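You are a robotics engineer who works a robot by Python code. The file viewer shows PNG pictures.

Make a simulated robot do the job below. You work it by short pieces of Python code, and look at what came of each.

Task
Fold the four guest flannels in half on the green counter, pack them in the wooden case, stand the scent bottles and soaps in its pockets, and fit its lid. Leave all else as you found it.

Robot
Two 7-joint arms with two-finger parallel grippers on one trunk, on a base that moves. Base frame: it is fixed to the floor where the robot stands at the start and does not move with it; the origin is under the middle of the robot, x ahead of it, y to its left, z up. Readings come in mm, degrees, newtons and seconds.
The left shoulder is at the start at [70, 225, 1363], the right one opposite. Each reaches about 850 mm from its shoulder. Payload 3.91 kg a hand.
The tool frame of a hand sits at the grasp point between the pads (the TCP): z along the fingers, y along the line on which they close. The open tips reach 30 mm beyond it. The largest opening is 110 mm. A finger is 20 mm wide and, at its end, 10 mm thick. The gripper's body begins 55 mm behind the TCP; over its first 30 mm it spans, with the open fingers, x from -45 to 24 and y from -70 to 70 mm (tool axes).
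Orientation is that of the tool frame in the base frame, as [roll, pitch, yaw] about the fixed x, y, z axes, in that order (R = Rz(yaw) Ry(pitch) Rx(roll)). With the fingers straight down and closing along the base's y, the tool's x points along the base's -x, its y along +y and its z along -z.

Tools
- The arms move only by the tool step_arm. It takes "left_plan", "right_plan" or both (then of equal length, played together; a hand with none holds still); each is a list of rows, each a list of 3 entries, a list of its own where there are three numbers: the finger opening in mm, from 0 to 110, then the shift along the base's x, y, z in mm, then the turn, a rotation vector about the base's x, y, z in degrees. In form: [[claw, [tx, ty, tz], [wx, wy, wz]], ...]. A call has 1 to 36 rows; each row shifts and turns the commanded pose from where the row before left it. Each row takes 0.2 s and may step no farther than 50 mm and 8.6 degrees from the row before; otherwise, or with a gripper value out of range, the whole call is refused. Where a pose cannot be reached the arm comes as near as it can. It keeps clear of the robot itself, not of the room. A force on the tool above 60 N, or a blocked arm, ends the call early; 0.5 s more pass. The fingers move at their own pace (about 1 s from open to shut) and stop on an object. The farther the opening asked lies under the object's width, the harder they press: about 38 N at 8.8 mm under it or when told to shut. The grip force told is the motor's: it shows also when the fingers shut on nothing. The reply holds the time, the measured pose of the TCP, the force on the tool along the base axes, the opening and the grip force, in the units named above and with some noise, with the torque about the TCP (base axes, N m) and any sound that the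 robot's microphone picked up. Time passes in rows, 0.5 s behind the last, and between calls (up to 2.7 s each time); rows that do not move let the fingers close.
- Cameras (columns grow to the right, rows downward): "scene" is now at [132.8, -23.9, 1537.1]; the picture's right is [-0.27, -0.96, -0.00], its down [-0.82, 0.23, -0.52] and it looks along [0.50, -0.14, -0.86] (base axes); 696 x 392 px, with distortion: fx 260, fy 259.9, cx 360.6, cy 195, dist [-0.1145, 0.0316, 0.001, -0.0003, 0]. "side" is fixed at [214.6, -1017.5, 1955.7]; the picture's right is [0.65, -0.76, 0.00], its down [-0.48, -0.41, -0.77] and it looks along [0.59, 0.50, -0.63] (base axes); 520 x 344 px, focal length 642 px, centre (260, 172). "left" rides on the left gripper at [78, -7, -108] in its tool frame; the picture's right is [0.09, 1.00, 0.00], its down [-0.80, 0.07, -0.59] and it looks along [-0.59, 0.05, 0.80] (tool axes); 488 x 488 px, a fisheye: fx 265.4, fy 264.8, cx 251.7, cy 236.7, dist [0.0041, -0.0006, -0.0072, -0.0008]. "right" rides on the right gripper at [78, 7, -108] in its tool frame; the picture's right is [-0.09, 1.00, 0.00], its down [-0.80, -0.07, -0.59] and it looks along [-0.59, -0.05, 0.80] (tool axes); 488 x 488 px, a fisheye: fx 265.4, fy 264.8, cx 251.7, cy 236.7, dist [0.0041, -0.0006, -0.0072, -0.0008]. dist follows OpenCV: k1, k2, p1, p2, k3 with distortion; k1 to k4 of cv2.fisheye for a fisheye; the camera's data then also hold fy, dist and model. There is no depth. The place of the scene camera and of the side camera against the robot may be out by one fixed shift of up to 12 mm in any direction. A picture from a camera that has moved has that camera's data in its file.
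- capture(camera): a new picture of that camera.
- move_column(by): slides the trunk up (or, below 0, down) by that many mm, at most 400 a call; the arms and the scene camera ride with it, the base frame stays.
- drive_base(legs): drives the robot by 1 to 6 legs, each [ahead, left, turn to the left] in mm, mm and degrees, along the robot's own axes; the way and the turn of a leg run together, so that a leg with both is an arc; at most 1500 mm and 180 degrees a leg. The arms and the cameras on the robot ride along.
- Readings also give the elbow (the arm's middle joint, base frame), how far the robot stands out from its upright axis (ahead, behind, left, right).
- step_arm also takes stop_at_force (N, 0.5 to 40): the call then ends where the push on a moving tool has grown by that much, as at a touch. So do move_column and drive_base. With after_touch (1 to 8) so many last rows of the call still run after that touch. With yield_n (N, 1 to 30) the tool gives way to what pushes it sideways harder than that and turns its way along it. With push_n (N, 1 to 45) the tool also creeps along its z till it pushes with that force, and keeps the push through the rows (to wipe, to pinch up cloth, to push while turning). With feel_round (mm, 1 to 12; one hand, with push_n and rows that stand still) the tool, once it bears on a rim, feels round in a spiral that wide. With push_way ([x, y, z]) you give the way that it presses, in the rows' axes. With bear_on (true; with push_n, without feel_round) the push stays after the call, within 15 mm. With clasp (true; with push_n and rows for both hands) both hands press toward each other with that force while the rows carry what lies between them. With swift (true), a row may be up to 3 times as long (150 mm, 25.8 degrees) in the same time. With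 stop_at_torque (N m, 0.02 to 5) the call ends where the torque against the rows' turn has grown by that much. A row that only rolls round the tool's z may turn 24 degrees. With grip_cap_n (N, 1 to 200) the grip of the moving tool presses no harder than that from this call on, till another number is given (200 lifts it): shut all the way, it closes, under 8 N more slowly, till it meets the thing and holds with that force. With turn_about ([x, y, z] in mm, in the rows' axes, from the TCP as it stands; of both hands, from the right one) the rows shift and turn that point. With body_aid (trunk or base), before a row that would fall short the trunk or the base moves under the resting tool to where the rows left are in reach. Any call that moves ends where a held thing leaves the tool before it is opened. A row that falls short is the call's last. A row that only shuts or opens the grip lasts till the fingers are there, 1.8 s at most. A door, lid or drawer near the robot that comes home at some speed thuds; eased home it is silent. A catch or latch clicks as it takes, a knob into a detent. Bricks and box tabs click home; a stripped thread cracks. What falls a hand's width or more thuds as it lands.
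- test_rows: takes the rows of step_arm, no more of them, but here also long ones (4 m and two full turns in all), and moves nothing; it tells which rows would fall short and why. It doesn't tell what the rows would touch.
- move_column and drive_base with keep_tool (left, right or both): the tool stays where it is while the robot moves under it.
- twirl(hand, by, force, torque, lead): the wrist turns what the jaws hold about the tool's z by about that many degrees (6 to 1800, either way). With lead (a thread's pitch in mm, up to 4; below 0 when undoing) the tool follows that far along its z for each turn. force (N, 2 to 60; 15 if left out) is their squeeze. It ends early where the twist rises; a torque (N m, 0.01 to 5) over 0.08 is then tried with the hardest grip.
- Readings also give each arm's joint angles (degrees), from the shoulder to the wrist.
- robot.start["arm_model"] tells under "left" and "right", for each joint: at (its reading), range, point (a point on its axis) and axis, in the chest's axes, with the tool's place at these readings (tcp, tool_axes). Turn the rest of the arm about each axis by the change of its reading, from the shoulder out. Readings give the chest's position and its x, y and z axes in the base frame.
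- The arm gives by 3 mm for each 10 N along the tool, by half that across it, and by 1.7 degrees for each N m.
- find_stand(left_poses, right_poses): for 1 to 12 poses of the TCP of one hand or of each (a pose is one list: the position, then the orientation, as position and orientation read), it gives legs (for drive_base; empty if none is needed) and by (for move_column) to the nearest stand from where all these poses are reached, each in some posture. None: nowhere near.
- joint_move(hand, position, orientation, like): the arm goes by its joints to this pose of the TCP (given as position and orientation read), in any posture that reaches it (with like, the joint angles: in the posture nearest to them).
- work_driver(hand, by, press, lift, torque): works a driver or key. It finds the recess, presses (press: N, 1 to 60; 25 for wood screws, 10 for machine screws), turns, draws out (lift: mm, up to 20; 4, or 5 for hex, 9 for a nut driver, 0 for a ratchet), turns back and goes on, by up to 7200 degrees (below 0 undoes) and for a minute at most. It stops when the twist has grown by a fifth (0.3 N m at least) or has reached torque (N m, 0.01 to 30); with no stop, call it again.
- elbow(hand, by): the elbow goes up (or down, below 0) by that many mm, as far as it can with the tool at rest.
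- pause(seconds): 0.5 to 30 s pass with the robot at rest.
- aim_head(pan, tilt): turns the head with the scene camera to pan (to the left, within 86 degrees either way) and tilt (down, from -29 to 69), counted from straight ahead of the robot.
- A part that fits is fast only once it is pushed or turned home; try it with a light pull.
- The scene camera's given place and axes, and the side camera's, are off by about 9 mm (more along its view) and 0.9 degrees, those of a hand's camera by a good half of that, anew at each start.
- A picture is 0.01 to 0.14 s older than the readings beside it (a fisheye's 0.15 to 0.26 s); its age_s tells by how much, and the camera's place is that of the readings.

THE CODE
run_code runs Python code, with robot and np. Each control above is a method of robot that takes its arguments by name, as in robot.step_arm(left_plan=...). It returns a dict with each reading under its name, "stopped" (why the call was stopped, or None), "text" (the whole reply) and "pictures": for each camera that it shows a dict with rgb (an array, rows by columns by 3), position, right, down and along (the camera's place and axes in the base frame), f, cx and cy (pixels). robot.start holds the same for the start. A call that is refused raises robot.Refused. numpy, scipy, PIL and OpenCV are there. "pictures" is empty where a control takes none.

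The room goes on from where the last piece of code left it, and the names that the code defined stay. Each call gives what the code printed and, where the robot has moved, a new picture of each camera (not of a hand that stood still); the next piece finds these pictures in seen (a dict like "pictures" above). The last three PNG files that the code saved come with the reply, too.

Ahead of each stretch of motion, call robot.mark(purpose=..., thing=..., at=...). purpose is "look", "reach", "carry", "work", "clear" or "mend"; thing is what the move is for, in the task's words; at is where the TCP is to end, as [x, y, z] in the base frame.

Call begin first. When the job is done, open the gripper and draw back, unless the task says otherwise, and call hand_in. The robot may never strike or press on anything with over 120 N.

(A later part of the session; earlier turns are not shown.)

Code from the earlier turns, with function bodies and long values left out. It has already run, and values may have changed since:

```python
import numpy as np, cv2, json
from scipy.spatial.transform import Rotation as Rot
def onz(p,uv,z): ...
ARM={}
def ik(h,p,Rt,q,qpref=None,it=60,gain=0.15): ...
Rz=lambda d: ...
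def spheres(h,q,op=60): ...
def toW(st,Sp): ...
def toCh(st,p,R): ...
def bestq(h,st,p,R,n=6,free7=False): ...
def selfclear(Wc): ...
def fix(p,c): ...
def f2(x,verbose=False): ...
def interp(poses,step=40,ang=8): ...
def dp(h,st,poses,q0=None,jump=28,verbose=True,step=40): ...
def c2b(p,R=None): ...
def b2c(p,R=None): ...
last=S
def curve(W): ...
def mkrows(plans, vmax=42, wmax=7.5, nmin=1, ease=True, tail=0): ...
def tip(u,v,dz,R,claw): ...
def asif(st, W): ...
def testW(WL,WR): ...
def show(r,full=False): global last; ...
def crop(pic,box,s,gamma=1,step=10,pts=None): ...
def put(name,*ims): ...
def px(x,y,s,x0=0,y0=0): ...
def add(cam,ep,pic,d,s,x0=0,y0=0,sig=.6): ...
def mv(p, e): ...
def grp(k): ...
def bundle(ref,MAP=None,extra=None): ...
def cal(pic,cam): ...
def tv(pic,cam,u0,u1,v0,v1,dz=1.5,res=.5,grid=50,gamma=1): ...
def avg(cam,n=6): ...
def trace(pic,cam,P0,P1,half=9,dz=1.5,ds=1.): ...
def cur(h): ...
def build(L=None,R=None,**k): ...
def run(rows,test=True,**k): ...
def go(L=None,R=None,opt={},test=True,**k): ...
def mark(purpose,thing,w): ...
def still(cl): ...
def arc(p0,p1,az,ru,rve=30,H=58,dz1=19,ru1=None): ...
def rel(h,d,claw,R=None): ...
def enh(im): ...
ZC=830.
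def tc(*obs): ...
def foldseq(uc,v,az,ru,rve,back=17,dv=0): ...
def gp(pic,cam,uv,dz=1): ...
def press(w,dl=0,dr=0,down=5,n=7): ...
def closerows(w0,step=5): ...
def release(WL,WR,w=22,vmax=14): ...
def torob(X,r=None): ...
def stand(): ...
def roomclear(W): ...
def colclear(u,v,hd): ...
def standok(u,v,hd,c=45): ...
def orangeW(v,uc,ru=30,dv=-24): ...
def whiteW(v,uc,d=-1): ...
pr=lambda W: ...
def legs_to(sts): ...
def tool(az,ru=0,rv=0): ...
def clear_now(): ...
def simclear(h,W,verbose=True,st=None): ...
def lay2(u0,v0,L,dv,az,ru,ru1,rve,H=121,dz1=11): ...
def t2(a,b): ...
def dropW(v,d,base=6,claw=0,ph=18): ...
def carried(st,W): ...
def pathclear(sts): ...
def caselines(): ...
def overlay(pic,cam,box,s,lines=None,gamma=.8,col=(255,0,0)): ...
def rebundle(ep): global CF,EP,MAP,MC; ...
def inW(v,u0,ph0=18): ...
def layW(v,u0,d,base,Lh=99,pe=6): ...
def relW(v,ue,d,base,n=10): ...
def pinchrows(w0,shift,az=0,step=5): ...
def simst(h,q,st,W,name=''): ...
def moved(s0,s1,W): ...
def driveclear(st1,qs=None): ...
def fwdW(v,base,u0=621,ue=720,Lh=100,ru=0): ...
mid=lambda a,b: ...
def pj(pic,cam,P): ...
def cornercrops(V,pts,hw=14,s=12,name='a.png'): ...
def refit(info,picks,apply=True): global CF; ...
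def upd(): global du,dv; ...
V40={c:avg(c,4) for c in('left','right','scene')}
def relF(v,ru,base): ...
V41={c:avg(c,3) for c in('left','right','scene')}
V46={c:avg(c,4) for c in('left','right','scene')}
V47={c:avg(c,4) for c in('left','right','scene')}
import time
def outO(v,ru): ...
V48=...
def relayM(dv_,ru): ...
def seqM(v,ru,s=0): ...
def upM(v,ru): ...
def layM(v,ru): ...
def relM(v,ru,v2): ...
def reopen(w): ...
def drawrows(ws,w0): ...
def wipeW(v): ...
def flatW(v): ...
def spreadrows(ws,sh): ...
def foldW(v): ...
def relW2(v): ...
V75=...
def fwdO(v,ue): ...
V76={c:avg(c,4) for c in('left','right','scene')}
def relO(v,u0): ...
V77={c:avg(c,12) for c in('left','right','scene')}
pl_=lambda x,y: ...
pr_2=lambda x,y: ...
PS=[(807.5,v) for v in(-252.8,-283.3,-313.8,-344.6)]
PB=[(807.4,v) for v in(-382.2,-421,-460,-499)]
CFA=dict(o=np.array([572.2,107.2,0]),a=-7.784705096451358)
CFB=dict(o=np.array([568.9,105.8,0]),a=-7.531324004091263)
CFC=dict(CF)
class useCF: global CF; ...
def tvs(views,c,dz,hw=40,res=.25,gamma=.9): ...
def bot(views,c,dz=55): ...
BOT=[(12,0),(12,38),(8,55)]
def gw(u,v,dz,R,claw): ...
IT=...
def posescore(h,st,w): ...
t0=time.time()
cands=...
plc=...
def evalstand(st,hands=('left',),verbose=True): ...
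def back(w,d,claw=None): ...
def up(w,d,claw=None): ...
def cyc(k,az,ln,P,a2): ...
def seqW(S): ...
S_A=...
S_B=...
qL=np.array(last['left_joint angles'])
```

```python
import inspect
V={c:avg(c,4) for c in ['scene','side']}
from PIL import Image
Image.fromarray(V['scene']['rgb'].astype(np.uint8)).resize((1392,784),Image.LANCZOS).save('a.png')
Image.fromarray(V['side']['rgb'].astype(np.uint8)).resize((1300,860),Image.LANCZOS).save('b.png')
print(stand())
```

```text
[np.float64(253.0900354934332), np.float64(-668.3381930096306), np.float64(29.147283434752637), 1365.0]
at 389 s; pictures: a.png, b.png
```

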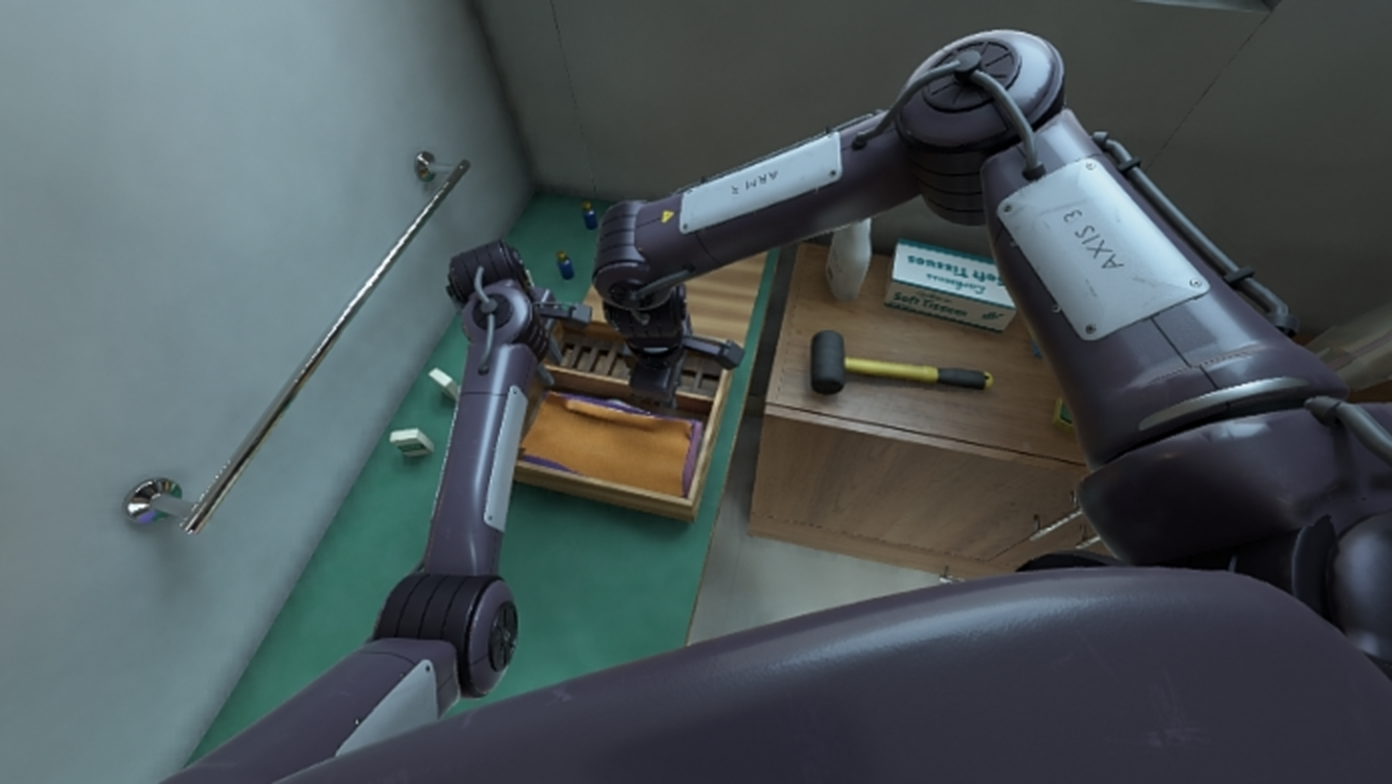

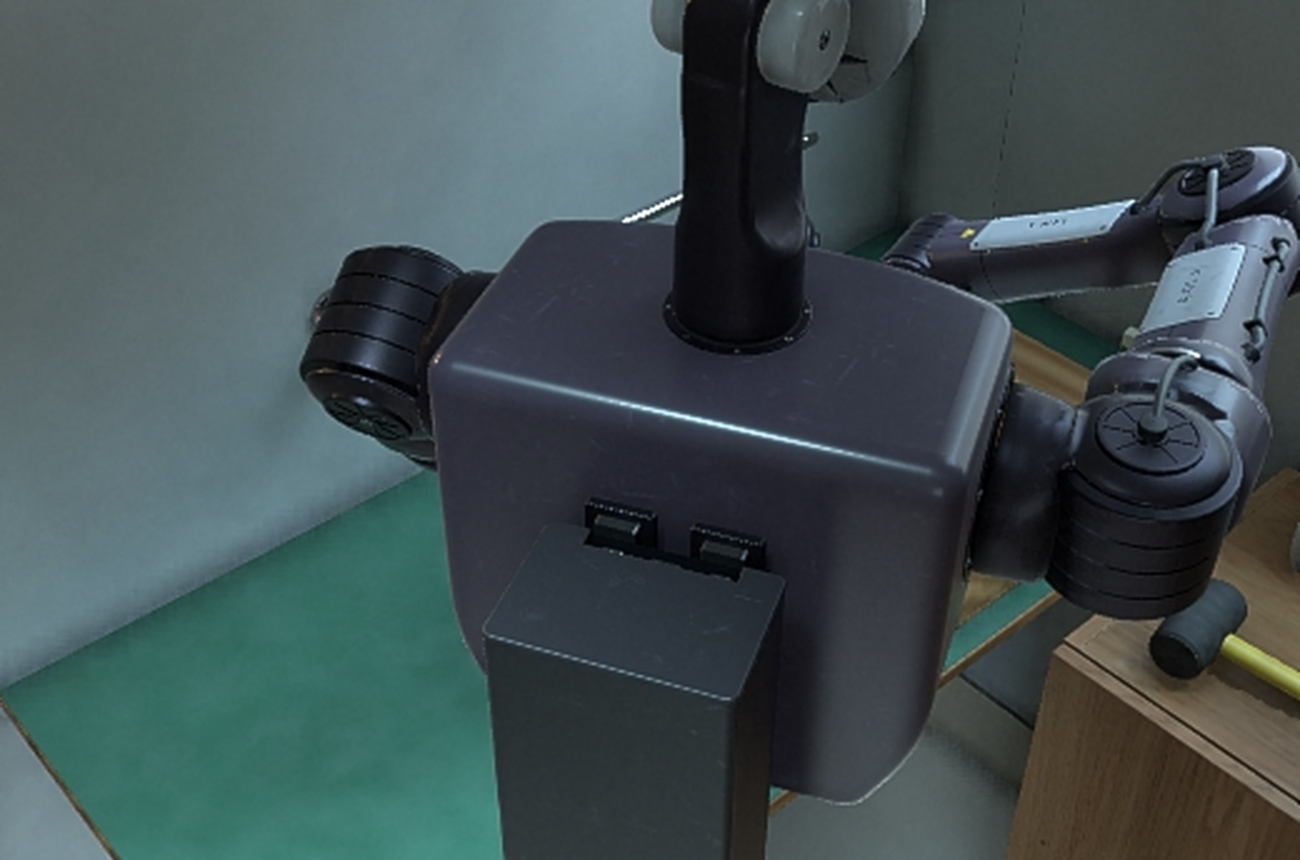

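```python
import time
t0=time.time()
s=[round(float(a),1) for a in stand()]
evalstand(s,('left',));print(time.time()-t0)
evalstand(s,('right',));print(time.time()-t0)
for st in [(380,-680,20,1365),(535,-625,55,1365)]:
    evalstand(list(st),('left',));evalstand(list(st),('right',))
print(time.time()-t0)
print(last['text'] if 'text' in last else last.keys())
```

```text
[253.1, -668.3, 29.1, 1365.0] col 65 {'b1': (-99,), 'b2': (-99,), 'b3': (-99,), 'b4': (-99,), 's1': (19, 'l', -67, 25, 180, 19, 23), 's2': (25, 'l', -111, 30, 180, 25, 28), 's3': (-99,), 's4': (-99,)}
0.03926253318786621
[253.1, -668.3, 29.1, 1365.0] col 65 {'b1': (-99,), 'b2': (-99,), 'b3': (-99,), 'b4': (-99,), 's1': (-99,), 's2': (-99,), 's3': (-99,), 's4': (-99,)}
0.05094504356384277
[380, -680, 20, 1365] col 64 {'b1': (12, 'l', -90, 0, -90, 12, 24), 'b2': (18, 'l', -120, 15, -90, 22, 18), 'b3': (-99,), 'b4': (-99,), 's1': (20, 'l', -67, 25, 180, 20, 39), 's2': (38, 'l', -111, 30, 180, 38, 39), 's3': (-99,), 's4': (-99,)}
[380, -680, 20, 1365] col 64 {'b1': (-99,), 'b2': (-99,), 'b3': (-99,), 'b4': (-99,), 's1': (-99,), 's2': (-99,), 's3': (-99,), 's4': (-99,)}
[535, -625, 55, 1365] col 64 {'b1': (5, 'l', -90, 0, -90, 6, 5), 'b2': (1, 'l', -90, 10, -90, 17, 1), 'b3': (-23, 'l', -150, 25, -90, 1, -23), 'b4': (-99,), 's1': (21, 'l', -67, 25, 180, 21, 37), 's2': (35, 'l', -111, 30, 180, 37, 35), 's3': (-99,), 's4': (-99,)}
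[535, -625, 55, 1365] col 64 {'b1': (7, 'r', -90, 10, -90, 9, 7), 'b2': (12, 'r', -90, 10, -90, 18, 12), 'b3': (18, 'r', -120, 10, -90, 20, 18), 'b4': (13, 'r', -150, 30, -90, 13, 16), 's1': (9, 'r', -67, 32, 0, 9, 33), 's2': (14, 'r', -111, 30, 0, 14, 31), 's3': (19, 'r', -67, 25, 0, 19, 31), 's4': (25, 'r', -173, 30, -90, 25, 36)}
0.280379056930542
time_s: 389.2
left_position: [1245.2, -268.9, 964.6]
left_orientation: [-174.2, 0.1, -97.1]
left_contact_force: [1.0, 1.4, -1.1]
left_torque: [0.01, 0.26, -0.18]
left_gripper_width: 26.2
left_grip_force: 0.1
left_joint angles: [28.4, -7.1, -14.9, 71.0, 26.0, -94.7, 51.6]
left_elbow: [875.0, -335.0, 1113.0]
right_position: [1222.7, -449.3, 964.3]
right_orientation: [-174.0, 0.2, -96.9]
right_contact_force: [-0.1, -1.4, -0.6]
right_torque: [0.29, 0.08, 0.05]
right_gripper_width: 25.6
right_grip_force: 0.0
right_joint angles: [94.3, 10.0, -123.3, 82.9, -59.2, 1.8, 102.7]
right_elbow: [1171.0, -694.0, 1376.0]
left joints allow a turn about the tool's z of: [60.0, -110.0]
right joints allow a turn about the tool's z of: [80.0, -290.0]
trunk travel left (down, up): [-857.0, 83.0]
robot x, y, heading: [730.3, -590.7, 22.1]
stands out: [650.0, 260.0, 290.0, 340.0]
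chest position: [738.2, -587.6, 1365.0]
chest axes: [[0.9271, 0.3747, -0.0048], [-0.3747, 0.9272, 0.0001], [0.0045, 0.0017, 1.0]]
head pan, tilt: [-15.9, 58.7]
at 389 s; pictures: none, as the robot has not moved
```

```python
print(robot.start['text'])
for h in('left','right'):
    print(h,[j['range'] for j in (robot.start['arm_model'][h]['joints'] if 'joints' in robot.start['arm_model'][h] else [])] or robot.start['arm_model'][h])
Image.fromarray(robot.start['pictures']['side']['rgb']).resize((1300,860),Image.LANCZOS).save('a.png')
Image.fromarray(robot.start['pictures']['scene']['rgb']).resize((1392,784),Image.LANCZOS).save('b.png')
```

```text
time_s: 0.0
left_position: [423.4, 131.1, 940.5]
left_orientation: [179.9, 0.0, 180.0]
left_contact_force: [0.0, 0.0, 0.0]
left_torque: [0.0, 0.0, 0.0]
left_gripper_width: 110.0
left_grip_force: 0.1
left_joint angles: [-2.2, -8.0, -3.5, 105.2, -32.0, -105.5, 34.1]
left_elbow: [78.0, 182.0, 1065.0]
right_position: [376.3, -235.9, 1004.0]
right_orientation: [-180.0, 0.0, 179.9]
right_contact_force: [0.0, 0.0, 0.0]
right_torque: [0.0, 0.0, 0.0]
right_gripper_width: 110.0
right_grip_force: 0.2
right_joint angles: [89.9, 59.1, -109.6, 120.0, -72.8, -9.8, 149.5]
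right_elbow: [240.0, -473.0, 1356.0]
trunk travel left (down, up): [-858.0, 82.0]
robot x, y, heading: [0.4, 1.6, -0.0]
stands out: [480.0, 260.0, 290.0, 550.0]
chest position: [4.3, -1.5, 1362.6]
chest axes: [[1.0, 0.0, -0.0032], [0.0, 1.0, 0.0011], [0.0032, -0.0011, 1.0]]
head pan, tilt: [-15.9, 58.7]
left {'at': [-2.23, -8.02, -3.49, 105.19, -31.95, -105.53, 34.15], 'range': [[-66.0, 170.0], [-23.0, 147.0], [-147.0, 147.0], [2.0, 144.0], [-84.0, 84.0], [-115.0, 115.0], [-172.0, 172.0]], 'point': [[65.7, 156.5, 0.2], [65.7, 226.5, 0.2], [62.5, 213.8, -88.9], [75.0, 183.1, -297.2], [356.6, 174.0, -250.0], [416.3, 133.4, -229.5], [416.6, 133.3, -284.5]], 'axis': [[0.0, -1.0, 0.0011], [0.9994, 0.0, -0.0358], [0.0354, 0.1406, 0.9894], [-0.0559, -0.9882, 0.1425], [-0.2273, 0.1516, 0.962], [-0.562, -0.8272, -0.0025], [-0.0061, 0.0012, 1.0]], 'slides': [False, False, False, False, False, False, False], 'tcp': [417.4, 133.2, -419.5], 'tool_axes': [[-1.0, 0.0008, -0.0061], [0.0008, 1.0, -0.0012], [0.0061, -0.0012, -1.0]]}
right {'at': [89.92, 59.12, -109.59, 119.98, -72.78, -9.83, 149.46], 'range': [[-66.0, 170.0], [-23.0, 147.0], [-147.0, 147.0], [2.0, 144.0], [-84.0, 84.0], [-115.0, 115.0], [-172.0, 172.0]], 'point': [[65.7, -153.5, 0.6], [65.7, -223.5, 0.6], [111.9, -300.7, 0.8], [235.8, -471.3, -5.5], [379.5, -239.8, -91.6], [368.9, -233.4, -165.5], [369.2, -233.5, -220.5]], 'axis': [[0.0, -1.0, 0.0011], [0.0019, -0.0011, -1.0], [0.5132, -0.8582, 0.0019], [0.286, 0.1731, 0.9425], [0.8489, -0.5019, -0.1654], [0.5092, 0.8607, 0.0016], [0.0055, -0.0014, -1.0]], 'slides': [False, False, False, False, False, False, False], 'tcp': [369.9, -233.7, -355.5], 'tool_axes': [[-1.0, 0.0011, -0.0055], [0.0011, 1.0, -0.0014], [0.0055, -0.0014, -1.0]]}
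at 389 s; pictures: a.png, b.png
```

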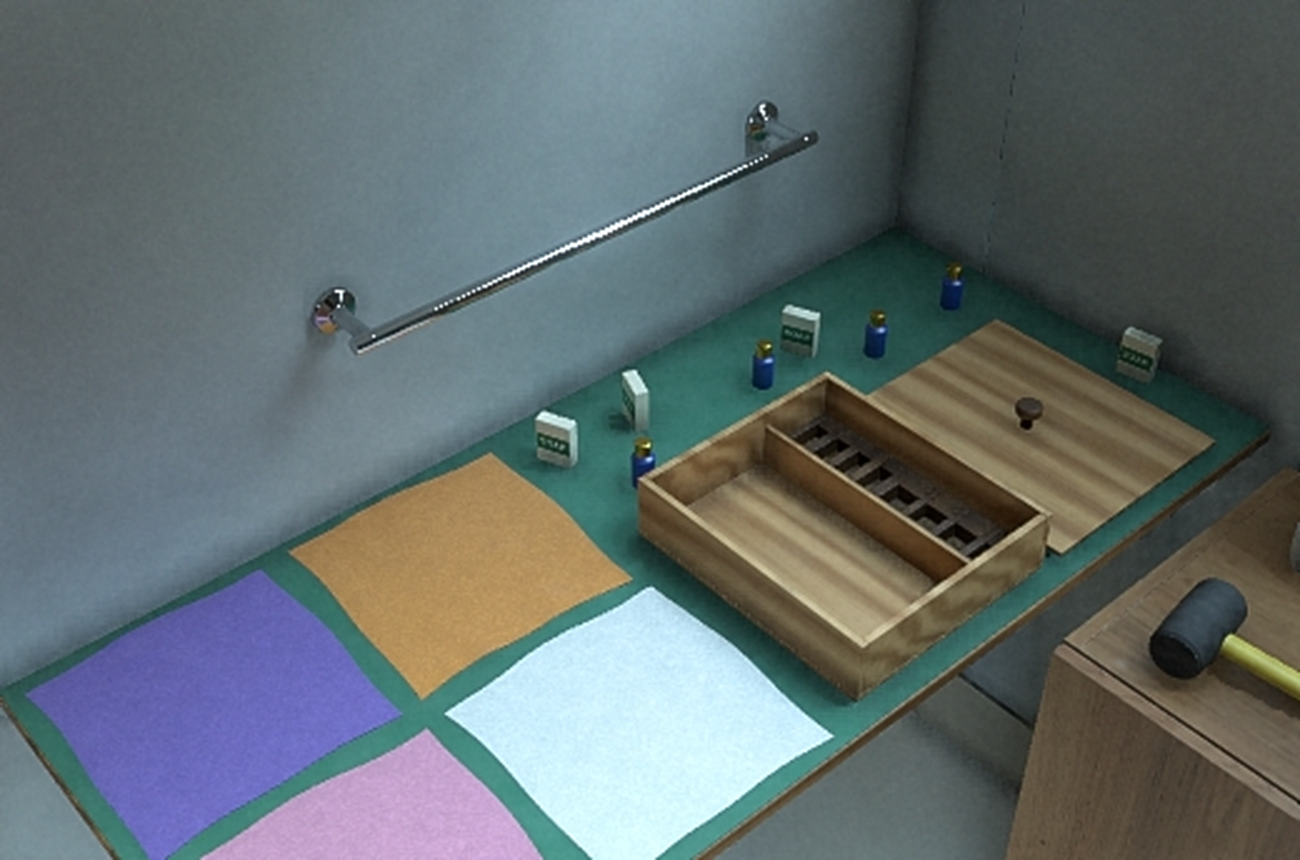

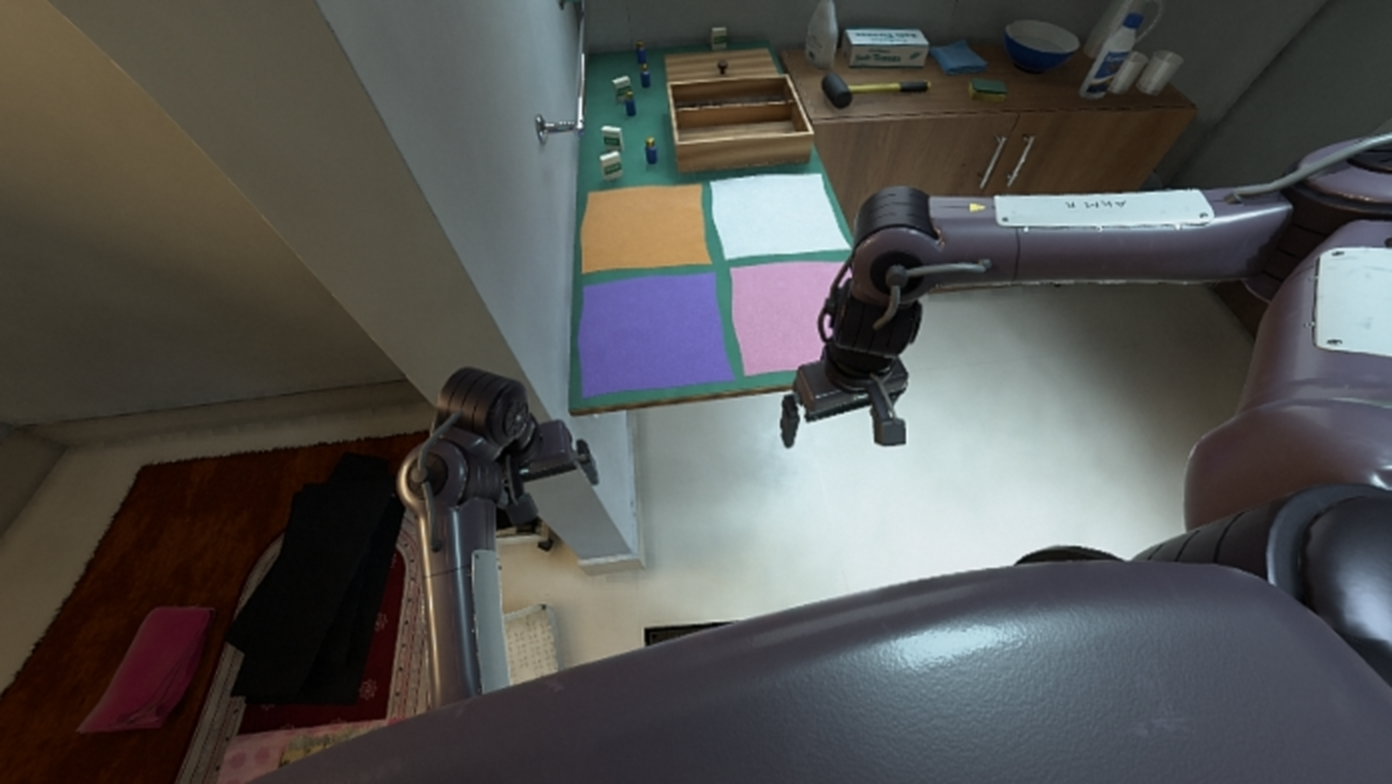

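```python
p=robot.start['pictures']['scene']
for uv in [(510,279),(530,273),(555,277),(400,301),(450,290),(340,313)]:
    print(uv,[np.round(onz(p,uv,z),0) for z in(0,250,1400)])
def fs(h,W):
    P=[]
    for w in W:
        p_,R_=c2b(w[0],w[1]);P.append(list(p_.round(1))+list(Rot.from_matrix(R_).as_euler('xyz',degrees=True).round(1)))
    P=[[float(a) for a in r] for r in P]
    r=robot.find_stand(**{h+'_poses':P});return r
def standof(r):
    if r.get('legs') is None:return None
    s=stand();p=np.array(s[:2]);hd=s[2]
    for a,l,t_ in r['legs']:
        th=np.radians(t_);loc=np.array([a,l])*(1 if abs(th)<1e-4 else np.sin(th/2)/(th/2))
        p=p+Rz(hd+t_/2)[:2,:2]@loc;hd+=t_
    return p.round(),round(hd,1),r.get('by')
for h,W in [('right',[gw(1145,-166,36,tool(-150,25),0)]),('right',[gw(1200,-60,36,tool(-150,25),0)]),('left',[gw(1198,-399,46,tool(-173,25),0)]),('left',[gw(1200,-900,46,tool(-173,0),0)]),('right',[gw(1200,-900,46,tool(-173,0),0)]),('right',[gw(1200,-100,46,tool(-173,0),0)])]:
    r=fs(h,W);print(r['text'][:300] if 'text' in r else r, standof(r))
```

```text
(510, 279) [array([ 212., -981.,    0.]), array([ 199., -826.,  250.]), array([ 140., -109., 1400.])]
(530, 273) [array([  204., -1125.,     0.]), array([ 193., -946.,  250.]), array([ 139., -122., 1400.])]
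(555, 277) [array([  132., -1268.,     0.]), array([  132., -1066.,   250.]), array([ 133., -135., 1400.])]
(400, 301) [array([ 294., -301.,    0.]), array([ 268., -256.,  250.]), array([ 147.,  -49., 1400.])]
(450, 290) [array([ 267., -600.,    0.]), array([ 245., -506.,  250.]), array([ 145.,  -75., 1400.])]
(340, 313) [array([326.,  40.,   0.]), array([294.,  29., 250.]), array([ 150.,  -18., 1400.])]
legs: [[225.0, 0.0, 0.0], [0.0, 0.0, 60.0]]
by: -100.0 (array([ 450., -559.]), np.float64(89.1), -100.0)
legs: [[300.0, 0.0, 0.0], [0.0, 0.0, 60.0]]
by: -200.0 (array([ 515., -522.]), np.float64(89.1), -200.0)
legs: [[150.0, -225.0, 0.0], [0.0, 0.0, -60.0]]
by: -100.0 (array([ 494., -792.]), np.float64(-30.9), -100.0)
legs: [[150.0, -225.0, 0.0], [0.0, 0.0, -90.0]]
by: -100.0 (array([ 494., -792.]), np.float64(-60.9), -100.0)
legs: [[150.0, -225.0, 0.0], [0.0, 0.0, 15.0]]
by: -100.0 (array([ 494., -792.]), np.float64(44.1), -100.0)
legs: [[300.0, 0.0, 0.0], [0.0, 0.0, 60.0]]
by: -200.0 (array([ 515., -522.]), np.float64(89.1), -200.0)
at 389 s; pictures: scene, side
```

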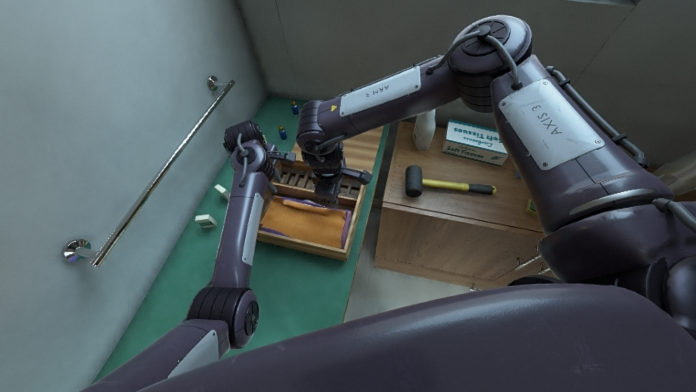

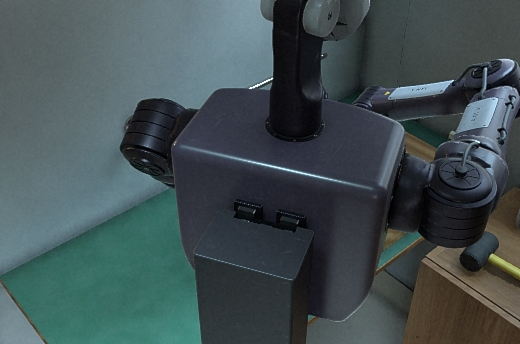

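```python
for h,u,v,dz in [('right',1230,-300,300),('right',1280,-500,300),('right',1300,-700,300),('right',1330,-700,300),('right',1380,-700,300),('left',1300,-600,300),('left',1350,-600,300),('right',1330,-400,300),('right',1330,-900,300),('right',1250,-200,300),('right',1300,-200,300)]:
    r=fs(h,[gw(u,v,dz,tool(-173,0),0)]);print(h,u,v,standof(r))
```

```text
right 1230 -300 (array([ 515., -522.]), np.float64(89.1), 0.0)
right 1280 -500 (array([ 515., -522.]), np.float64(89.1), 0.0)
right 1300 -700 (array([ 486., -624.]), np.float64(59.1), 0.0)
right 1330 -700 (array([ 486., -624.]), np.float64(59.1), 0.0)
right 1380 -700 None
left 1300 -600 (array([ 494., -792.]), np.float64(-60.9), 0.0)
left 1350 -600 None
right 1330 -400 (array([ 515., -522.]), np.float64(89.1), 0.0)
right 1330 -900 (array([ 494., -792.]), np.float64(59.1), 0.0)
right 1250 -200 (array([ 515., -522.]), np.float64(89.1), 0.0)
right 1300 -200 (array([1009.,  440.]), np.float64(29.1), 0.0)
at 389 s; pictures: scene, side
```

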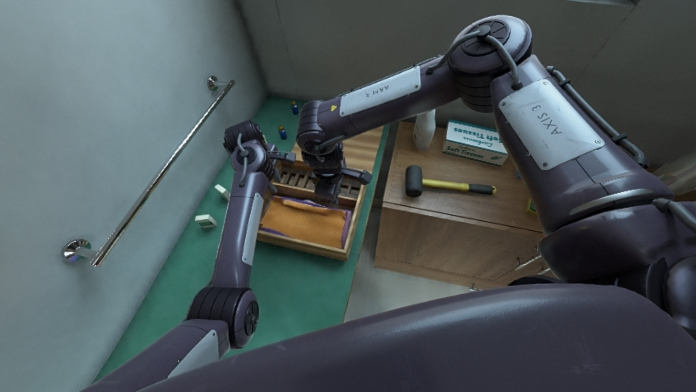

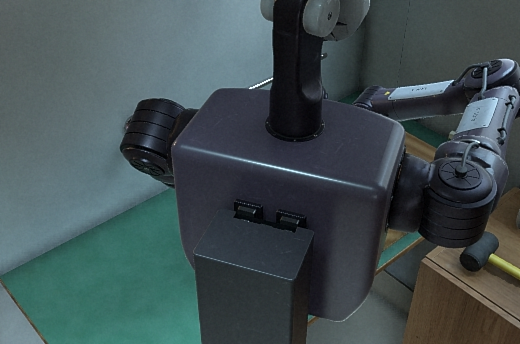

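```python
def cycscore(h,st,k,az,ln,P,a2):
    W=cyc(k,az,ln,P,a2);return min(posescore(h,st,w)[0] for w in W)
opts={'b1':[(a,l) for a in(-60,-90,-120,-150) for l in(-10,0,10,15)],
'b2':[(a,l) for a in(-60,-90,-120,-150) for l in(10,15,20)],
'b3':[(a,l) for a in(-60,-90,-120,-150) for l in(0,10,15,20,25)],
'b4':[(a,l) for a in(-90,-120,-150,-170) for l in(10,15,20,25,30)],
's1':[(-67,l) for l in(20,25,32)],'s2':[(-111,l) for l in(20,25,32)],'s3':[(-67,l) for l in(15,20,25,32)],'s4':[(-173,l) for l in(15,22,30)]}
def table(st,verbose=True):
    out={}
    for h,ks in(('left',['s1','s2','b1','b2','s3']),('right',['b1','b2','b3','b4','s3','s4'])):
        for k in ks:
            best=(-99,)
            for az,ln in opts[k]:
                dz=36 if k[0]=='b' else 46;g=gw(*IT[k],dz,tool(az,ln),0)
                c1=min(posescore(h,st,w)[0] for w in(g,back(g,95)))
                if c1<=best[0]:continue
                for a2 in plc[k][1]:
                    c2=min(posescore(h,st,gw(*plc[k][0],z,tool(a2,ln),0))[0] for z in(dz+6,dz+85))
                    if min(c1,c2)>best[0]:best=(round(min(c1,c2)),az,ln,a2)
            out[h[0]+k]=best
    out['lid']=max((round(min(posescore('right',st,gw(u,v,z,tool(a,0),0))[0] for u,v,z in((1015,-385,30),(1015,-385,130),(724,-378,130),(724,-378,100)))),a) for a in(0,-45,-90,-135,180,45,90))
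    if verbose:print(st,'col',round(colclear(*st[:3])),out)
    return out
for hd in(45,55,65,75,85):
    v=-700
    while colclear(510,v+5,hd)>=50:v+=5
    for vv in(v,v-40):
        for z in(1330,1365,1420):table([510,vv,hd,z])
```

```text
, -670, 45, 1365] col 92 {'ls1': (11, -67, 25, 180), 'ls2': (20, -111, 32, 180), 'lb1': (16, -120, 0, -90), 'lb2': (11, -120, 10, -90), 'ls3': (-99,), 'rb1': (-99,), 'rb2': (-99,), 'rb3': (-99,), 'rb4': (-99,), 'rs3': (-99,), 'rs4': (23, -173, 30, -90), 'lid': (21, -45)}
[510, -670, 45, 1420] col 92 {'ls1': (15, -67, 25, 180), 'ls2': (32, -111, 32, 180), 'lb1': (16, -120, 0, -90), 'lb2': (13, -120, 10, -90), 'ls3': (-99,), 'rb1': (-99,), 'rb2': (-99,), 'rb3': (-99,), 'rb4': (-99,), 'rs3': (-99,), 'rs4': (16, -173, 30, -90), 'lid': (21, -45)}
[510, -615, 55, 1330] col 54 {'ls1': (13, -67, 25, 180), 'ls2': (6, -111, 32, 180), 'lb1': (7, -150, -10, -90), 'lb2': (-25, -150, 10, -90), 'ls3': (-99,), 'rb1': (4, -60, 0, -90), 'rb2': (7, -60, 10, -90), 'rb3': (13, -60, 10, -90), 'rb4': (13, -120, 25, -90), 'rs3': (27, -67, 32, 0), 'rs4': (10, -173, 22, -90), 'lid': (20, 45)}
[510, -615, 55, 1365] col 54 {'ls1': (13, -67, 25, 180), 'ls2': (13, -111, 32, 180), 'lb1': (7, -150, -10, -90), 'lb2': (-19, -60, 10, -90), 'ls3': (-99,), 'rb1': (7, -60, 10, -90), 'rb2': (12, -60, 10, -90), 'rb3': (17, -120, 10, -90), 'rb4': (14, -120, 30, -90), 'rs3': (22, -67, 32, 0), 'rs4': (17, -173, 30, -90), 'lid': (21, 0)}
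[510, -615, 55, 1420] col 54 {'ls1': (14, -67, 25, 180), 'ls2': (27, -111, 32, 180), 'lb1': (7, -150, -10, -90), 'lb2': (-11, -150, 10, -90), 'ls3': (-99,), 'rb1': (15, -60, 15, -90), 'rb2': (19, -120, 15, -90), 'rb3': (22, -120, 20, -90), 'rb4': (-99,), 'rs3': (11, -67, 32, 0), 'rs4': (26, -173, 30, -90), 'lid': (24, -45)}
[510, -655, 55, 1330] col 94 {'ls1': (14, -67, 25, 180), 'ls2': (10, -111, 25, 180), 'lb1': (7, -150, -10, -90), 'lb2': (3, -60, 10, -90), 'ls3': (-99,), 'rb1': (7, -90, 10, -90), 'rb2': (13, -90, 10, -90), 'rb3': (17, -90, 15, -90), 'rb4': (5, -120, 30, 90), 'rs3': (17, -67, 32, 0), 'rs4': (10, -173, 22, -90), 'lid': (21, 90)}
[510, -655, 55, 1365] col 94 {'ls1': (13, -67, 25, 180), 'ls2': (20, -111, 32, 180), 'lb1': (7, -150, -10, -90), 'lb2': (3, -120, 10, -90), 'ls3': (-99,), 'rb1': (10, -90, 15, -90), 'rb2': (15, -90, 15, -90), 'rb3': (19, -120, 20, -90), 'rb4': (-99,), 'rs3': (10, -67, 32, 0), 'rs4': (18, -173, 30, -90), 'lid': (22, 45)}
[510, -655, 55, 1420] col 94 {'ls1': (14, -67, 25, 180), 'ls2': (33, -111, 32, 180), 'lb1': (8, -90, -10, -90), 'lb2': (-11, -120, 15, -90), 'ls3': (-99,), 'rb1': (9, -90, 15, -90), 'rb2': (11, -90, 20, -90), 'rb3': (16, -120, 25, -90), 'rb4': (-99,), 'rs3': (-99,), 'rs4': (26, -173, 30, -90), 'lid': (25, 0)}
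[510, -595, 65, 1330] col 51 {'ls1': (15, -67, 25, 180), 'ls2': (8, -111, 32, 180), 'lb1': (-21, -60, -10, -90), 'lb2': (-22, -120, 10, -90), 'ls3': (-99,), 'rb1': (2, -150, -10, -90), 'rb2': (-99,), 'rb3': (8, -150, 0, -90), 'rb4': (14, -150, 20, 90), 'rs3': (28, -67, 25, 0), 'rs4': (16, -173, 22, -90), 'lid': (13, 90)}
[510, -595, 65, 1365] col 51 {'ls1': (13, -67, 25, 180), 'ls2': (14, -111, 32, 180), 'lb1': (-16, -150, -10, -90), 'lb2': (-17, -120, 10, -90), 'ls3': (-99,), 'rb1': (7, -150, -10, -90), 'rb2': (4, -120, 10, -90), 'rb3': (13, -60, 0, -90), 'rb4': (17, -120, 15, 90), 'rs3': (32, -67, 32, 0), 'rs4': (18, -173, 30, -90), 'lid': (17, 90)}
[510, -595, 65, 1420] col 51 {'ls1': (14, -67, 25, 180), 'ls2': (28, -111, 32, 180), 'lb1': (-8, -150, 0, -90), 'lb2': (-11, -120, 20, -90), 'ls3': (-99,), 'rb1': (13, -60, 0, -90), 'rb2': (14, -60, 10, -90), 'rb3': (17, -150, 10, -90), 'rb4': (17, -120, 30, -90), 'rs3': (28, -67, 32, 0), 'rs4': (27, -173, 30, -90), 'lid': (23, -45)}
[510, -635, 65, 1330] col 91 {'ls1': (15, -67, 25, 180), 'ls2': (12, -111, 32, 180), 'lb1': (0, -150, -10, -90), 'lb2': (-22, -150, 10, -90), 'ls3': (-99,), 'rb1': (8, -150, -10, -90), 'rb2': (4, -60, 10, -90), 'rb3': (15, -90, 0, -90), 'rb4': (15, -120, 25, 90), 'rs3': (30, -67, 32, 0), 'rs4': (13, -173, 22, -90), 'lid': (17, 90)}
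[510, -635, 65, 1365] col 91 {'ls1': (14, -67, 25, 180), 'ls2': (20, -111, 32, 180), 'lb1': (0, -150, -10, -90), 'lb2': (-17, -120, 15, -90), 'ls3': (-99,), 'rb1': (8, -150, -10, -90), 'rb2': (9, -60, 10, -90), 'rb3': (14, -120, 10, -90), 'rb4': (15, -120, 25, -90), 'rs3': (28, -67, 32, 0), 'rs4': (16, -173, 30, -90), 'lid': (21, 0)}
[510, -635, 65, 1420] col 91 {'ls1': (14, -67, 25, 180), 'ls2': (34, -111, 32, 180), 'lb1': (1, -60, -10, -90), 'lb2': (-99,), 'ls3': (-99,), 'rb1': (14, -60, 10, -90), 'rb2': (17, -90, 10, -90), 'rb3': (21, -90, 15, -90), 'rb4': (6, -120, 30, -90), 'rs3': (19, -67, 32, 0), 'rs4': (26, -173, 30, -90), 'lid': (24, 90)}
[510, -580, 75, 1330] col 52 {'ls1': (14, -67, 25, 180), 'ls2': (9, -111, 25, 180), 'lb1': (-99,), 'lb2': (-99,), 'ls3': (-99,), 'rb1': (-99,), 'rb2': (-99,), 'rb3': (1, -60, 0, -90), 'rb4': (14, -120, 15, 90), 'rs3': (22, -67, 32, 0), 'rs4': (15, -173, 22, -90), 'lid': (4, 90)}
[510, -580, 75, 1365] col 52 {'ls1': (14, -67, 25, 180), 'ls2': (18, -111, 32, 180), 'lb1': (-99,), 'lb2': (-99,), 'ls3': (-99,), 'rb1': (2, -150, -10, -90), 'rb2': (-99,), 'rb3': (5, -150, 0, -90), 'rb4': (16, -170, 10, 90), 'rs3': (27, -67, 32, 0), 'rs4': (16, -173, 30, -90), 'lid': (9, 45)}
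[510, -580, 75, 1420] col 52 {'ls1': (14, -67, 25, 180), 'ls2': (25, -111, 32, 180), 'lb1': (-99,), 'lb2': (-99,), 'ls3': (-99,), 'rb1': (9, -90, -10, -90), 'rb2': (8, -120, 10, -90), 'rb3': (15, -60, 0, -90), 'rb4': (19, -150, 15, 90), 'rs3': (34, -67, 32, 0), 'rs4': (23, -173, 30, -90), 'lid': (17, 180)}
[510, -620, 75, 1330] col 92 {'ls1': (14, -67, 25, 180), 'ls2': (15, -111, 32, 180), 'lb1': (-99,), 'lb2': (-99,), 'ls3': (-99,), 'rb1': (-99,), 'rb2': (-99,), 'rb3': (6, -60, 0, -90), 'rb4': (13, -150, 25, 90), 'rs3': (23, -67, 25, 0), 'rs4': (16, -173, 30, -90), 'lid': (10, 180)}
[510, -620, 75, 1365] col 92 {'ls1': (14, -67, 25, 180), 'ls2': (23, -111, 32, 180), 'lb1': (-99,), 'lb2': (-99,), 'ls3': (-99,), 'rb1': (5, -60, -10, -90), 'rb2': (2, -120, 10, -90), 'rb3': (10, -150, 0, -90), 'rb4': (17, -170, 15, 90), 'rs3': (32, -67, 32, 0), 'rs4': (19, -173, 30, -90), 'lid': (15, -45)}
[510, -620, 75, 1420] col 92 {'ls1': (14, -67, 25, 180), 'ls2': (25, -111, 32, 180), 'lb1': (-99,), 'lb2': (-99,), 'ls3': (-99,), 'rb1': (12, -60, 0, -90), 'rb2': (12, -120, 10, -90), 'rb3': (19, -60, 0, -90), 'rb4': (17, -120, 20, 90), 'rs3': (31, -67, 32, 0), 'rs4': (26, -173, 30, -90), 'lid': (22, 45)}
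[510, -565, 85, 1330] col 53 {'ls1': (6, -67, 25, 180), 'ls2': (13, -111, 32, 180), 'lb1': (-99,), 'lb2': (-99,), 'ls3': (-99,), 'rb1': (-99,), 'rb2': (-99,), 'rb3': (-99,), 'rb4': (9, -90, 20, 90), 'rs3': (15, -67, 32, 0), 'rs4': (6, -173, 22, -90), 'lid': (-99, 180)}
[510, -565, 85, 1365] col 53 {'ls1': (7, -67, 25, 180), 'ls2': (16, -111, 32, 180), 'lb1': (-99,), 'lb2': (-99,), 'ls3': (-99,), 'rb1': (-99,), 'rb2': (-99,), 'rb3': (0, -150, 0, -90), 'rb4': (12, -120, 15, 90), 'rs3': (20, -67, 32, 0), 'rs4': (11, -173, 22, -90), 'lid': (1, 180)}
[510, -565, 85, 1420] col 53 {'ls1': (8, -67, 25, 180), 'ls2': (16, -111, 32, 180), 'lb1': (-99,), 'lb2': (-99,), 'ls3': (-99,), 'rb1': (7, -60, -10, -90), 'rb2': (7, -150, 20, -90), 'rb3': (10, -150, 0, -90), 'rb4': (17, -170, 10, 90), 'rs3': (27, -67, 32, 0), 'rs4': (17, -173, 30, -90), 'lid': (11, 180)}
[510, -605, 85, 1330] col 93 {'ls1': (7, -67, 25, 180), 'ls2': (16, -111, 32, 180), 'lb1': (-99,), 'lb2': (-99,), 'ls3': (-99,), 'rb1': (-99,), 'rb2': (-99,), 'rb3': (-99,), 'rb4': (12, -120, 15, 90), 'rs3': (20, -67, 32, 0), 'rs4': (12, -173, 22, -90), 'lid': (2, 90)}
[510, -605, 85, 1365] col 93 {'ls1': (8, -67, 25, 180), 'ls2': (16, -111, 32, 180), 'lb1': (-99,), 'lb2': (-99,), 'ls3': (-99,), 'rb1': (1, -60, -10, -90), 'rb2': (-99,), 'rb3': (4, -60, 0, -90), 'rb4': (14, -170, 15, 90), 'rs3': (24, -67, 32, 0), 'rs4': (16, -173, 22, -90), 'lid': (7, 180)}
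[510, -605, 85, 1420] col 93 {'ls1': (9, -67, 32, 180), 'ls2': (14, -111, 32, 180), 'lb1': (-99,), 'lb2': (-99,), 'ls3': (-99,), 'rb1': (9, -90, -10, -90), 'rb2': (7, -60, 10, -90), 'rb3': (14, -60, 0, -90), 'rb4': (20, -170, 15, 90), 'rs3': (32, -67, 32, 0), 'rs4': (21, -173, 30, -90), 'lid': (15, 180)}
at 389 s; pictures: none, as the robot has not moved
```

```python
SR=[('s4',-173,28,PS[0],-90),('b4',-125,28,PB[0],-90),('b3',-105,15,PB[1],-90),('b2',-90,12,PB[2],-90),('b1',-90,8,PB[3],-90),('s3',-67,28,PS[3],0)]
SL=[('s1',-67,28,PS[1],180),('s2',-111,30,PS[2],180)]
for st in [(508,-612,58,1405),(508,-602,62,1410),(508,-602,62,1430),(508,-595,66,1420),(500,-605,60,1390)]:
    o=[]
    for h,S in(('right',SR),('left',SL)):
        for a in S:
            Q,m=dp(h,list(st),pr(cyc(*a)),verbose=False);o.append((a[0],round(m)))
        Q,m=dp(h,list(st),pr(seqW(S)),verbose=False);o.append(('all',round(m)))
    print(st,round(colclear(*st[:3])),o)
```

```text
(508, -612, 58, 1405) 56 [('s4', 22), ('b4', 3), ('b3', 18), ('b2', 14), ('b1', 11), ('s3', 17), ('all', 3), ('s1', -10), ('s2', 22), ('all', -10)]
(508, -602, 62, 1410) 53 [('s4', 22), ('b4', 14), ('b3', 15), ('b2', 11), ('b1', 9), ('s3', 23), ('all', 9), ('s1', -9), ('s2', 24), ('all', -9)]
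(508, -602, 62, 1430) 53 [('s4', 22), ('b4', 8), ('b3', 18), ('b2', 15), ('b1', 12), ('s3', 20), ('all', 6), ('s1', -8), ('s2', 30), ('all', -8)]
(508, -595, 66, 1420) 53 [('s4', 22), ('b4', 16), ('b3', 14), ('b2', 10), ('b1', 8), ('s3', 27), ('all', 8), ('s1', -9), ('s2', 27), ('all', -9)]
(500, -605, 60, 1390) 53 [('s4', 22), ('b4', 13), ('b3', 14), ('b2', 10), ('b1', 7), ('s3', 23), ('all', 7), ('s1', -13), ('s2', 17), ('all', -13)]
at 389 s; pictures: none, as the robot has not moved
```

```python
ST=[508,-602,62,1418]
Q,m=dp('left',ST,pr(cyc(*SL[0])))
print()
Q,m=dp('left',ST,pr(cyc(*SL[1])))
print()
Q,m=dp('right',ST,pr(seqW(SR)),step=80)
```

```text
[ 616. -122.  960.] [  7. -23. -18.  80.  83. -44. -14.] 0.0
[602. -90. 894.] [ 12.  -3. -33.  69.  65. -63.  22.] 19.0
[ 614. -117.  950.] [ 21.  19. -60.  87.  45. -91.  62.] -3.0
[ 631. -141.  978.] [ 18.  22. -51.  97.  -6. -94.  98.] -6.0
[ 655. -161.  978.] [ 23.  18. -47.  94. -60. -88. 134.] -0.0
[ 679. -182.  978.] [ 37.  21. -65.  94. -71. -74. 146.] 13.0
[ 703. -202.  979.] [ 45.  23. -77.  97. -60. -64. 134.] 24.0
[ 727. -222.  979.] [ 52.  24. -86.  98. -52. -56. 122.] 32.0
[ 751. -243.  979.] [ 53.  22. -88.  97. -47. -49. 106.] 37.0
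[ 774. -263.  979.] [ 56.  20. -91.  94. -45. -40.  94.] 39.0
[ 798. -283.  980.] [ 62.  15. -97.  90. -44. -29.  86.] 38.0
[ 798. -283.  900.] [  57.   11. -104.   78.  -31.  -25.   78.] 34.0
[ 798. -283.  972.] [ 63.  15. -99.  89. -42. -28.  86.] 38.0
cost 4067.0 min -8.0

[ 688. -130.  958.] [ 54.  26. -87.  88. -52. -57. 138.] 31.0
[702. -95. 893.] [ 56.  20. -97.  71. -36. -47. 130.] 38.0
[ 691. -125.  948.] [ 56.  25. -90.  86. -49. -55. 138.] 33.0
[ 697. -159.  976.] [ 54.  27. -86.  94. -53. -58. 134.] 30.0
[ 722. -198.  977.] [ 61.  25. -97.  97. -46. -50. 126.] 38.0
[ 747. -236.  978.] [ 59.  23. -96.  98. -42. -46. 110.] 42.0
[ 772. -275.  978.] [ 56.  21. -93.  97. -41. -42.  94.] 43.0
[ 798. -314.  979.] [ 60.  15. -98.  94. -41. -33.  86.] 38.0
[ 798. -314.  899.] [  55.   11. -106.   81.  -27.  -28.   78.] 34.0
[ 798. -314.  971.] [  61.   15. -100.   93.  -39.  -32.   86.] 38.0
cost 171.0 min 26.0

[1154. -404.  960.] [ 26.  64. -47.  85. -52. -45. 142.] 30.0
[1167. -403.  936.] [ 29.  62. -52.  79. -46. -43. 138.] 34.0
[1114. -393.  978.] [ 25.  66. -48.  94. -53. -47. 142.] 30.0
[1053. -366.  978.] [ 30.  67. -58. 102. -47. -46. 134.] 37.0
[ 991. -340.  979.] [ 41.  66. -74. 108. -42. -45. 126.] 36.0
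[ 930. -314.  979.] [ 52.  62. -87. 111. -37. -44. 118.] 33.0
[ 869. -288.  979.] [ 58.  56. -96. 111. -35. -41. 110.] 33.0
[ 808. -262.  980.] [ 61.  48. -99. 110. -35. -38. 102.] 34.0
[ 808. -262.  972.] [  63.   48. -102.  109.  -33.  -37.  102.] 35.0
[ 933. -239.  963.] [  66.   52. -101.   96.  -33.  -28.  106.] 46.0
[1058. -215.  954.] [  72.   47. -108.   75.  -32.  -17.  114.] 39.0
[1140. -174.  884.] [  63.   22. -116.   24.  -24.    7.  118.] 9.0
[1115. -211.  968.] [  75.   46. -109.   66.  -34.  -12.  118.] 35.0
[ 992. -283.  968.] [  73.   60. -111.   99.  -29.  -25.  110.] 36.0
[ 869. -355.  969.] [  61.   68. -108.  119.  -20.  -37.   94.] 25.0
[ 807. -392.  890.] [  43.   60. -108.  112.    0.  -38.   74.] 32.0
[ 854. -343.  961.] [  63.   62. -108.  116.  -27.  -35.   98.] 28.0
[ 947. -245.  959.] [  74.   47. -107.   89.  -43.  -17.  110.] 40.0
[ 999. -178.  885.] [  68.   25. -111.   49.  -40.   -1.  106.] 25.0
[ 993. -201.  977.] [  81.   38. -113.   74.  -47.   -5.  114.] 34.0
[ 900. -314.  974.] [  77.   55. -112.  106.  -46.  -23.  114.] 35.0
[ 807. -426.  971.] [  75.   61. -124.  128.  -37.  -39.  110.] 16.0
[ 807. -426.  963.] [  66.   63. -116.  127.  -38.  -41.  106.] 17.0
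[ 834. -288.  961.] [  71.   44. -106.  103.  -51.  -26.  114.] 33.0
[ 860. -149.  959.] [  77.   21. -110.   68.  -52.   -7.  110.] 32.0
[ 860. -144.  932.] [  76.   17. -114.   62.  -48.   -4.  110.] 32.0
[ 847. -231.  977.] [  81.   34. -113.   92.  -51.  -14.  118.] 33.0
[ 820. -386.  973.] [  78.   54. -120.  121.  -46.  -32.  118.] 23.0
[ 807. -464.  892.] [  55.   61. -117.  117.  -24.  -41.   94.] 27.0
[ 774. -408.  963.] [  76.   48. -122.  124.  -47.  -38.  126.] 20.0
[ 708. -296.  961.] [  79.   21. -117.  105.  -56.  -26.  142.] 28.0
[ 642. -184.  960.] [  76.   -2. -112.   74.  -61.  -14.  138.] 21.0
[ 642. -180.  933.] [  72.   -3. -112.   69.  -58.  -15.  134.] 20.0
[ 675. -250.  978.] [  82.   10. -116.   95.  -59.  -17.  146.] 25.0
[ 741. -376.  975.] [  81.   33. -122.  120.  -55.  -30.  142.] 24.0
[ 807. -502.  972.] [  68.   72. -121.  134.  -42.  -42.  106.] 10.0
[ 807. -502.  964.] [  53.   73. -106.  132.  -43.  -43.  102.] 12.0
[ 866. -362.  962.] [ 59.  63. -97. 114. -44. -26.  90.] 30.0
[ 925. -222.  961.] [ 65.  48. -96.  85. -40.  -8.  74.] 44.0
[ 941. -120.  894.] [ 62.  22. -99.  42. -33.  10.  62.] 21.0
[ 959. -161.  978.] [ 65.  41. -88.  69. -44.   1.  62.] 37.0
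[ 927. -202.  978.] [ 68.  46. -95.  78. -43.   6.  54.] 41.0
[ 896. -243.  978.] [  73.   49. -105.   85.  -42.   11.   46.] 42.0
[ 864. -283.  979.] [  73.   51. -105.   91.  -46.   12.   34.] 38.0
[ 833. -324.  979.] [  71.   52. -103.   97.  -53.   11.   22.] 31.0
[ 817. -345.  900.] [  67.   43. -114.   87.  -43.   13.   14.] 33.0
cost 13098.0 min 9.0
at 389 s; pictures: none, as the robot has not moved
```

```python
s=stand();ql=np.array(last['left_joint angles']);qr=np.array(last['right_joint angles'])
print('left from here')
W=seqW([('s1',-67,28,PS[1],180),('s2',-111,30,PS[2],180)])
Q,m=dp('left',s,pr([cur('left')]+W),q0=ql,step=60)
print(testW([(c2b(p,R)+(c,)) for p,R,c in W],None))
simclear('left',W)
print('right from there')
for a in [('s1',-67,28,PS[1],0),('s1',-67,33,PS[1],0),('s2',-111,30,PS[2],0),('s2',-111,35,PS[2],0)]:
    Q,m=dp('right',ST,pr(cyc(*a)),verbose=False);print(a,m)
```

```text
left from here
[ 725. -286.  965.] [ 41. -17.  -7.  50.  75. -83.   2.] 5.0
[ 681. -220.  963.] [ 40.  -7. -20.  52.  84. -86.   6.] 0.0
[ 638. -155.  961.] [ 40.   5. -36.  53.  82. -94.  22.] -6.0
[ 609. -106.  927.] [ 38.   2. -22.  46.  74. -76.  26.] 10.0
[ 611. -110.  936.] [ 37.   7. -31.  51.  71. -86.  34.] 2.0
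[ 631. -141.  978.] [  37.   16.  -44.   66.   59. -100.   46.] -12.0
[ 655. -161.  978.] [ 37.   4. -35.  60.  83. -85.   6.] 1.0
[ 679. -182.  978.] [ 32.   0. -28.  67.  73. -77.  -2.] 11.0
[ 703. -202.  979.] [ 28.  -6. -19.  70.  64. -70. -14.] 17.0
[ 727. -222.  979.] [ 25.  -6. -17.  74.  47. -71. -14.] 17.0
[ 751. -243.  979.] [ 24.  -4. -15.  76.  18. -73.  -2.] 15.0
[ 774. -263.  979.] [ 27.  -1. -12.  72. -15. -71.  14.] 17.0
[ 798. -283.  980.] [ 36.   2. -15.  61. -41. -63.  26.] 25.0
[ 798. -283.  900.] [ 40.   6. -29.  48. -35. -46.  30.] 24.0
[ 798. -283.  972.] [ 43.   9. -30.  57. -50. -51.  46.] 30.0
[ 774. -249.  969.] [ 43.  17. -38.  64. -48. -52.  66.] 34.0
[ 749. -215.  966.] [ 45.  23. -45.  67. -48. -54.  86.] 34.0
[ 725. -181.  963.] [ 48.  26. -52.  67. -51. -56. 106.] 32.0
[ 701. -147.  960.] [ 50.  28. -53.  65. -55. -59. 122.] 29.0
[ 695. -113.  926.] [ 52.  26. -57.  54. -47. -56. 122.] 28.0
[ 693. -118.  934.] [ 50.  26. -54.  57. -49. -59. 122.] 29.0
[ 697. -159.  976.] [ 49.  28. -50.  68. -60. -62. 126.] 24.0
[ 722. -198.  977.] [ 48.  27. -50.  72. -55. -58. 110.] 29.0
[ 747. -236.  978.] [ 49.  25. -54.  72. -52. -51.  98.] 32.0
[ 772. -275.  978.] [ 55.  23. -62.  69. -51. -41.  90.] 33.0
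[ 798. -314.  979.] [ 61.  20. -70.  63. -51. -28.  82.] 33.0
[ 798. -314.  899.] [ 56.  15. -75.  52. -39. -24.  74.] 26.0
[ 798. -314.  971.] [ 61.  19. -72.  62. -49. -27.  82.] 33.0
cost 8406.0 min -14.0
every row is in reach
left wall,rail,back,counter [ 57.  30. 426.  97.] err 0.0 q [ 30.  -2. -14.  67. -29. -65.  15.]
right from there
('s1', -67, 28, (807.5, -283.3), 0) 19.42307541849539
('s1', -67, 33, (807.5, -283.3), 0) 23.20696060403114
('s2', -111, 30, (807.5, -313.8), 0) 24.978228704934164
('s2', -111, 35, (807.5, -313.8), 0) 26.427203769450525
at 389 s; pictures: scene, side
```

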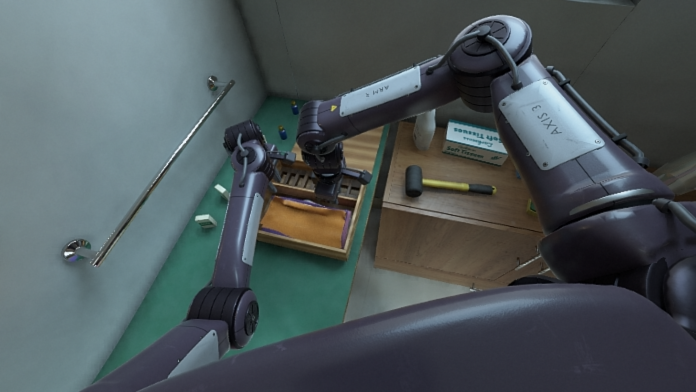

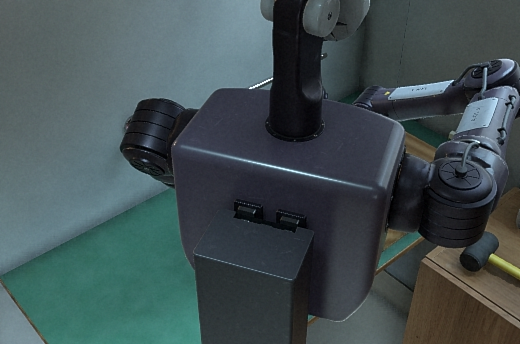

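```python
ST=[508,-602,62,1418]
s=stand();S1=s[:3]+[1418]
res=[]
for u in(330,380):
  for v in(-240,-300):
    for dz in(110,160):
      for az in(-130,-160,180):
        for ln in(15,35):
            w=gw(u,v,dz,tool(az,ln),26);wc=carried(ST,[w])[0]
            q=ql.copy();ok=99
            for p,R in interp([up(cur('left'),53)[:2],wc[:2]],30,6):
                q,e,a=ik('left',*toCh(S1,p,R),q,it=15,gain=.02);m=ARM['left']['rng'];ok=min(ok,np.minimum(q-m[:,0],m[:,1]-q).min())
            res.append((round(np.linalg.norm(q-ql)),round(ok),round(e),(u,v,dz,az,ln),q.round(),round(min(roomclear(toW(ST,spheres('left',q))))),round(selfclear(spheres('left',q)))))
for r in sorted([r for r in res if r[1]>6 and r[2]<2],key=lambda r:r[0])[:25]:print(r)
```

```text
(148, 11, 0, (380, -240, 110, -130, 35), array([-55.,  -6.,  27., 127., -41., -32.,   8.]), 149, 35)
(158, 7, 0, (330, -240, 110, -130, 35), array([-51.,  -9.,  40., 124., -55., -28.,   9.]), 149, 24)
at 389 s; pictures: none, as the robot has not moved
```

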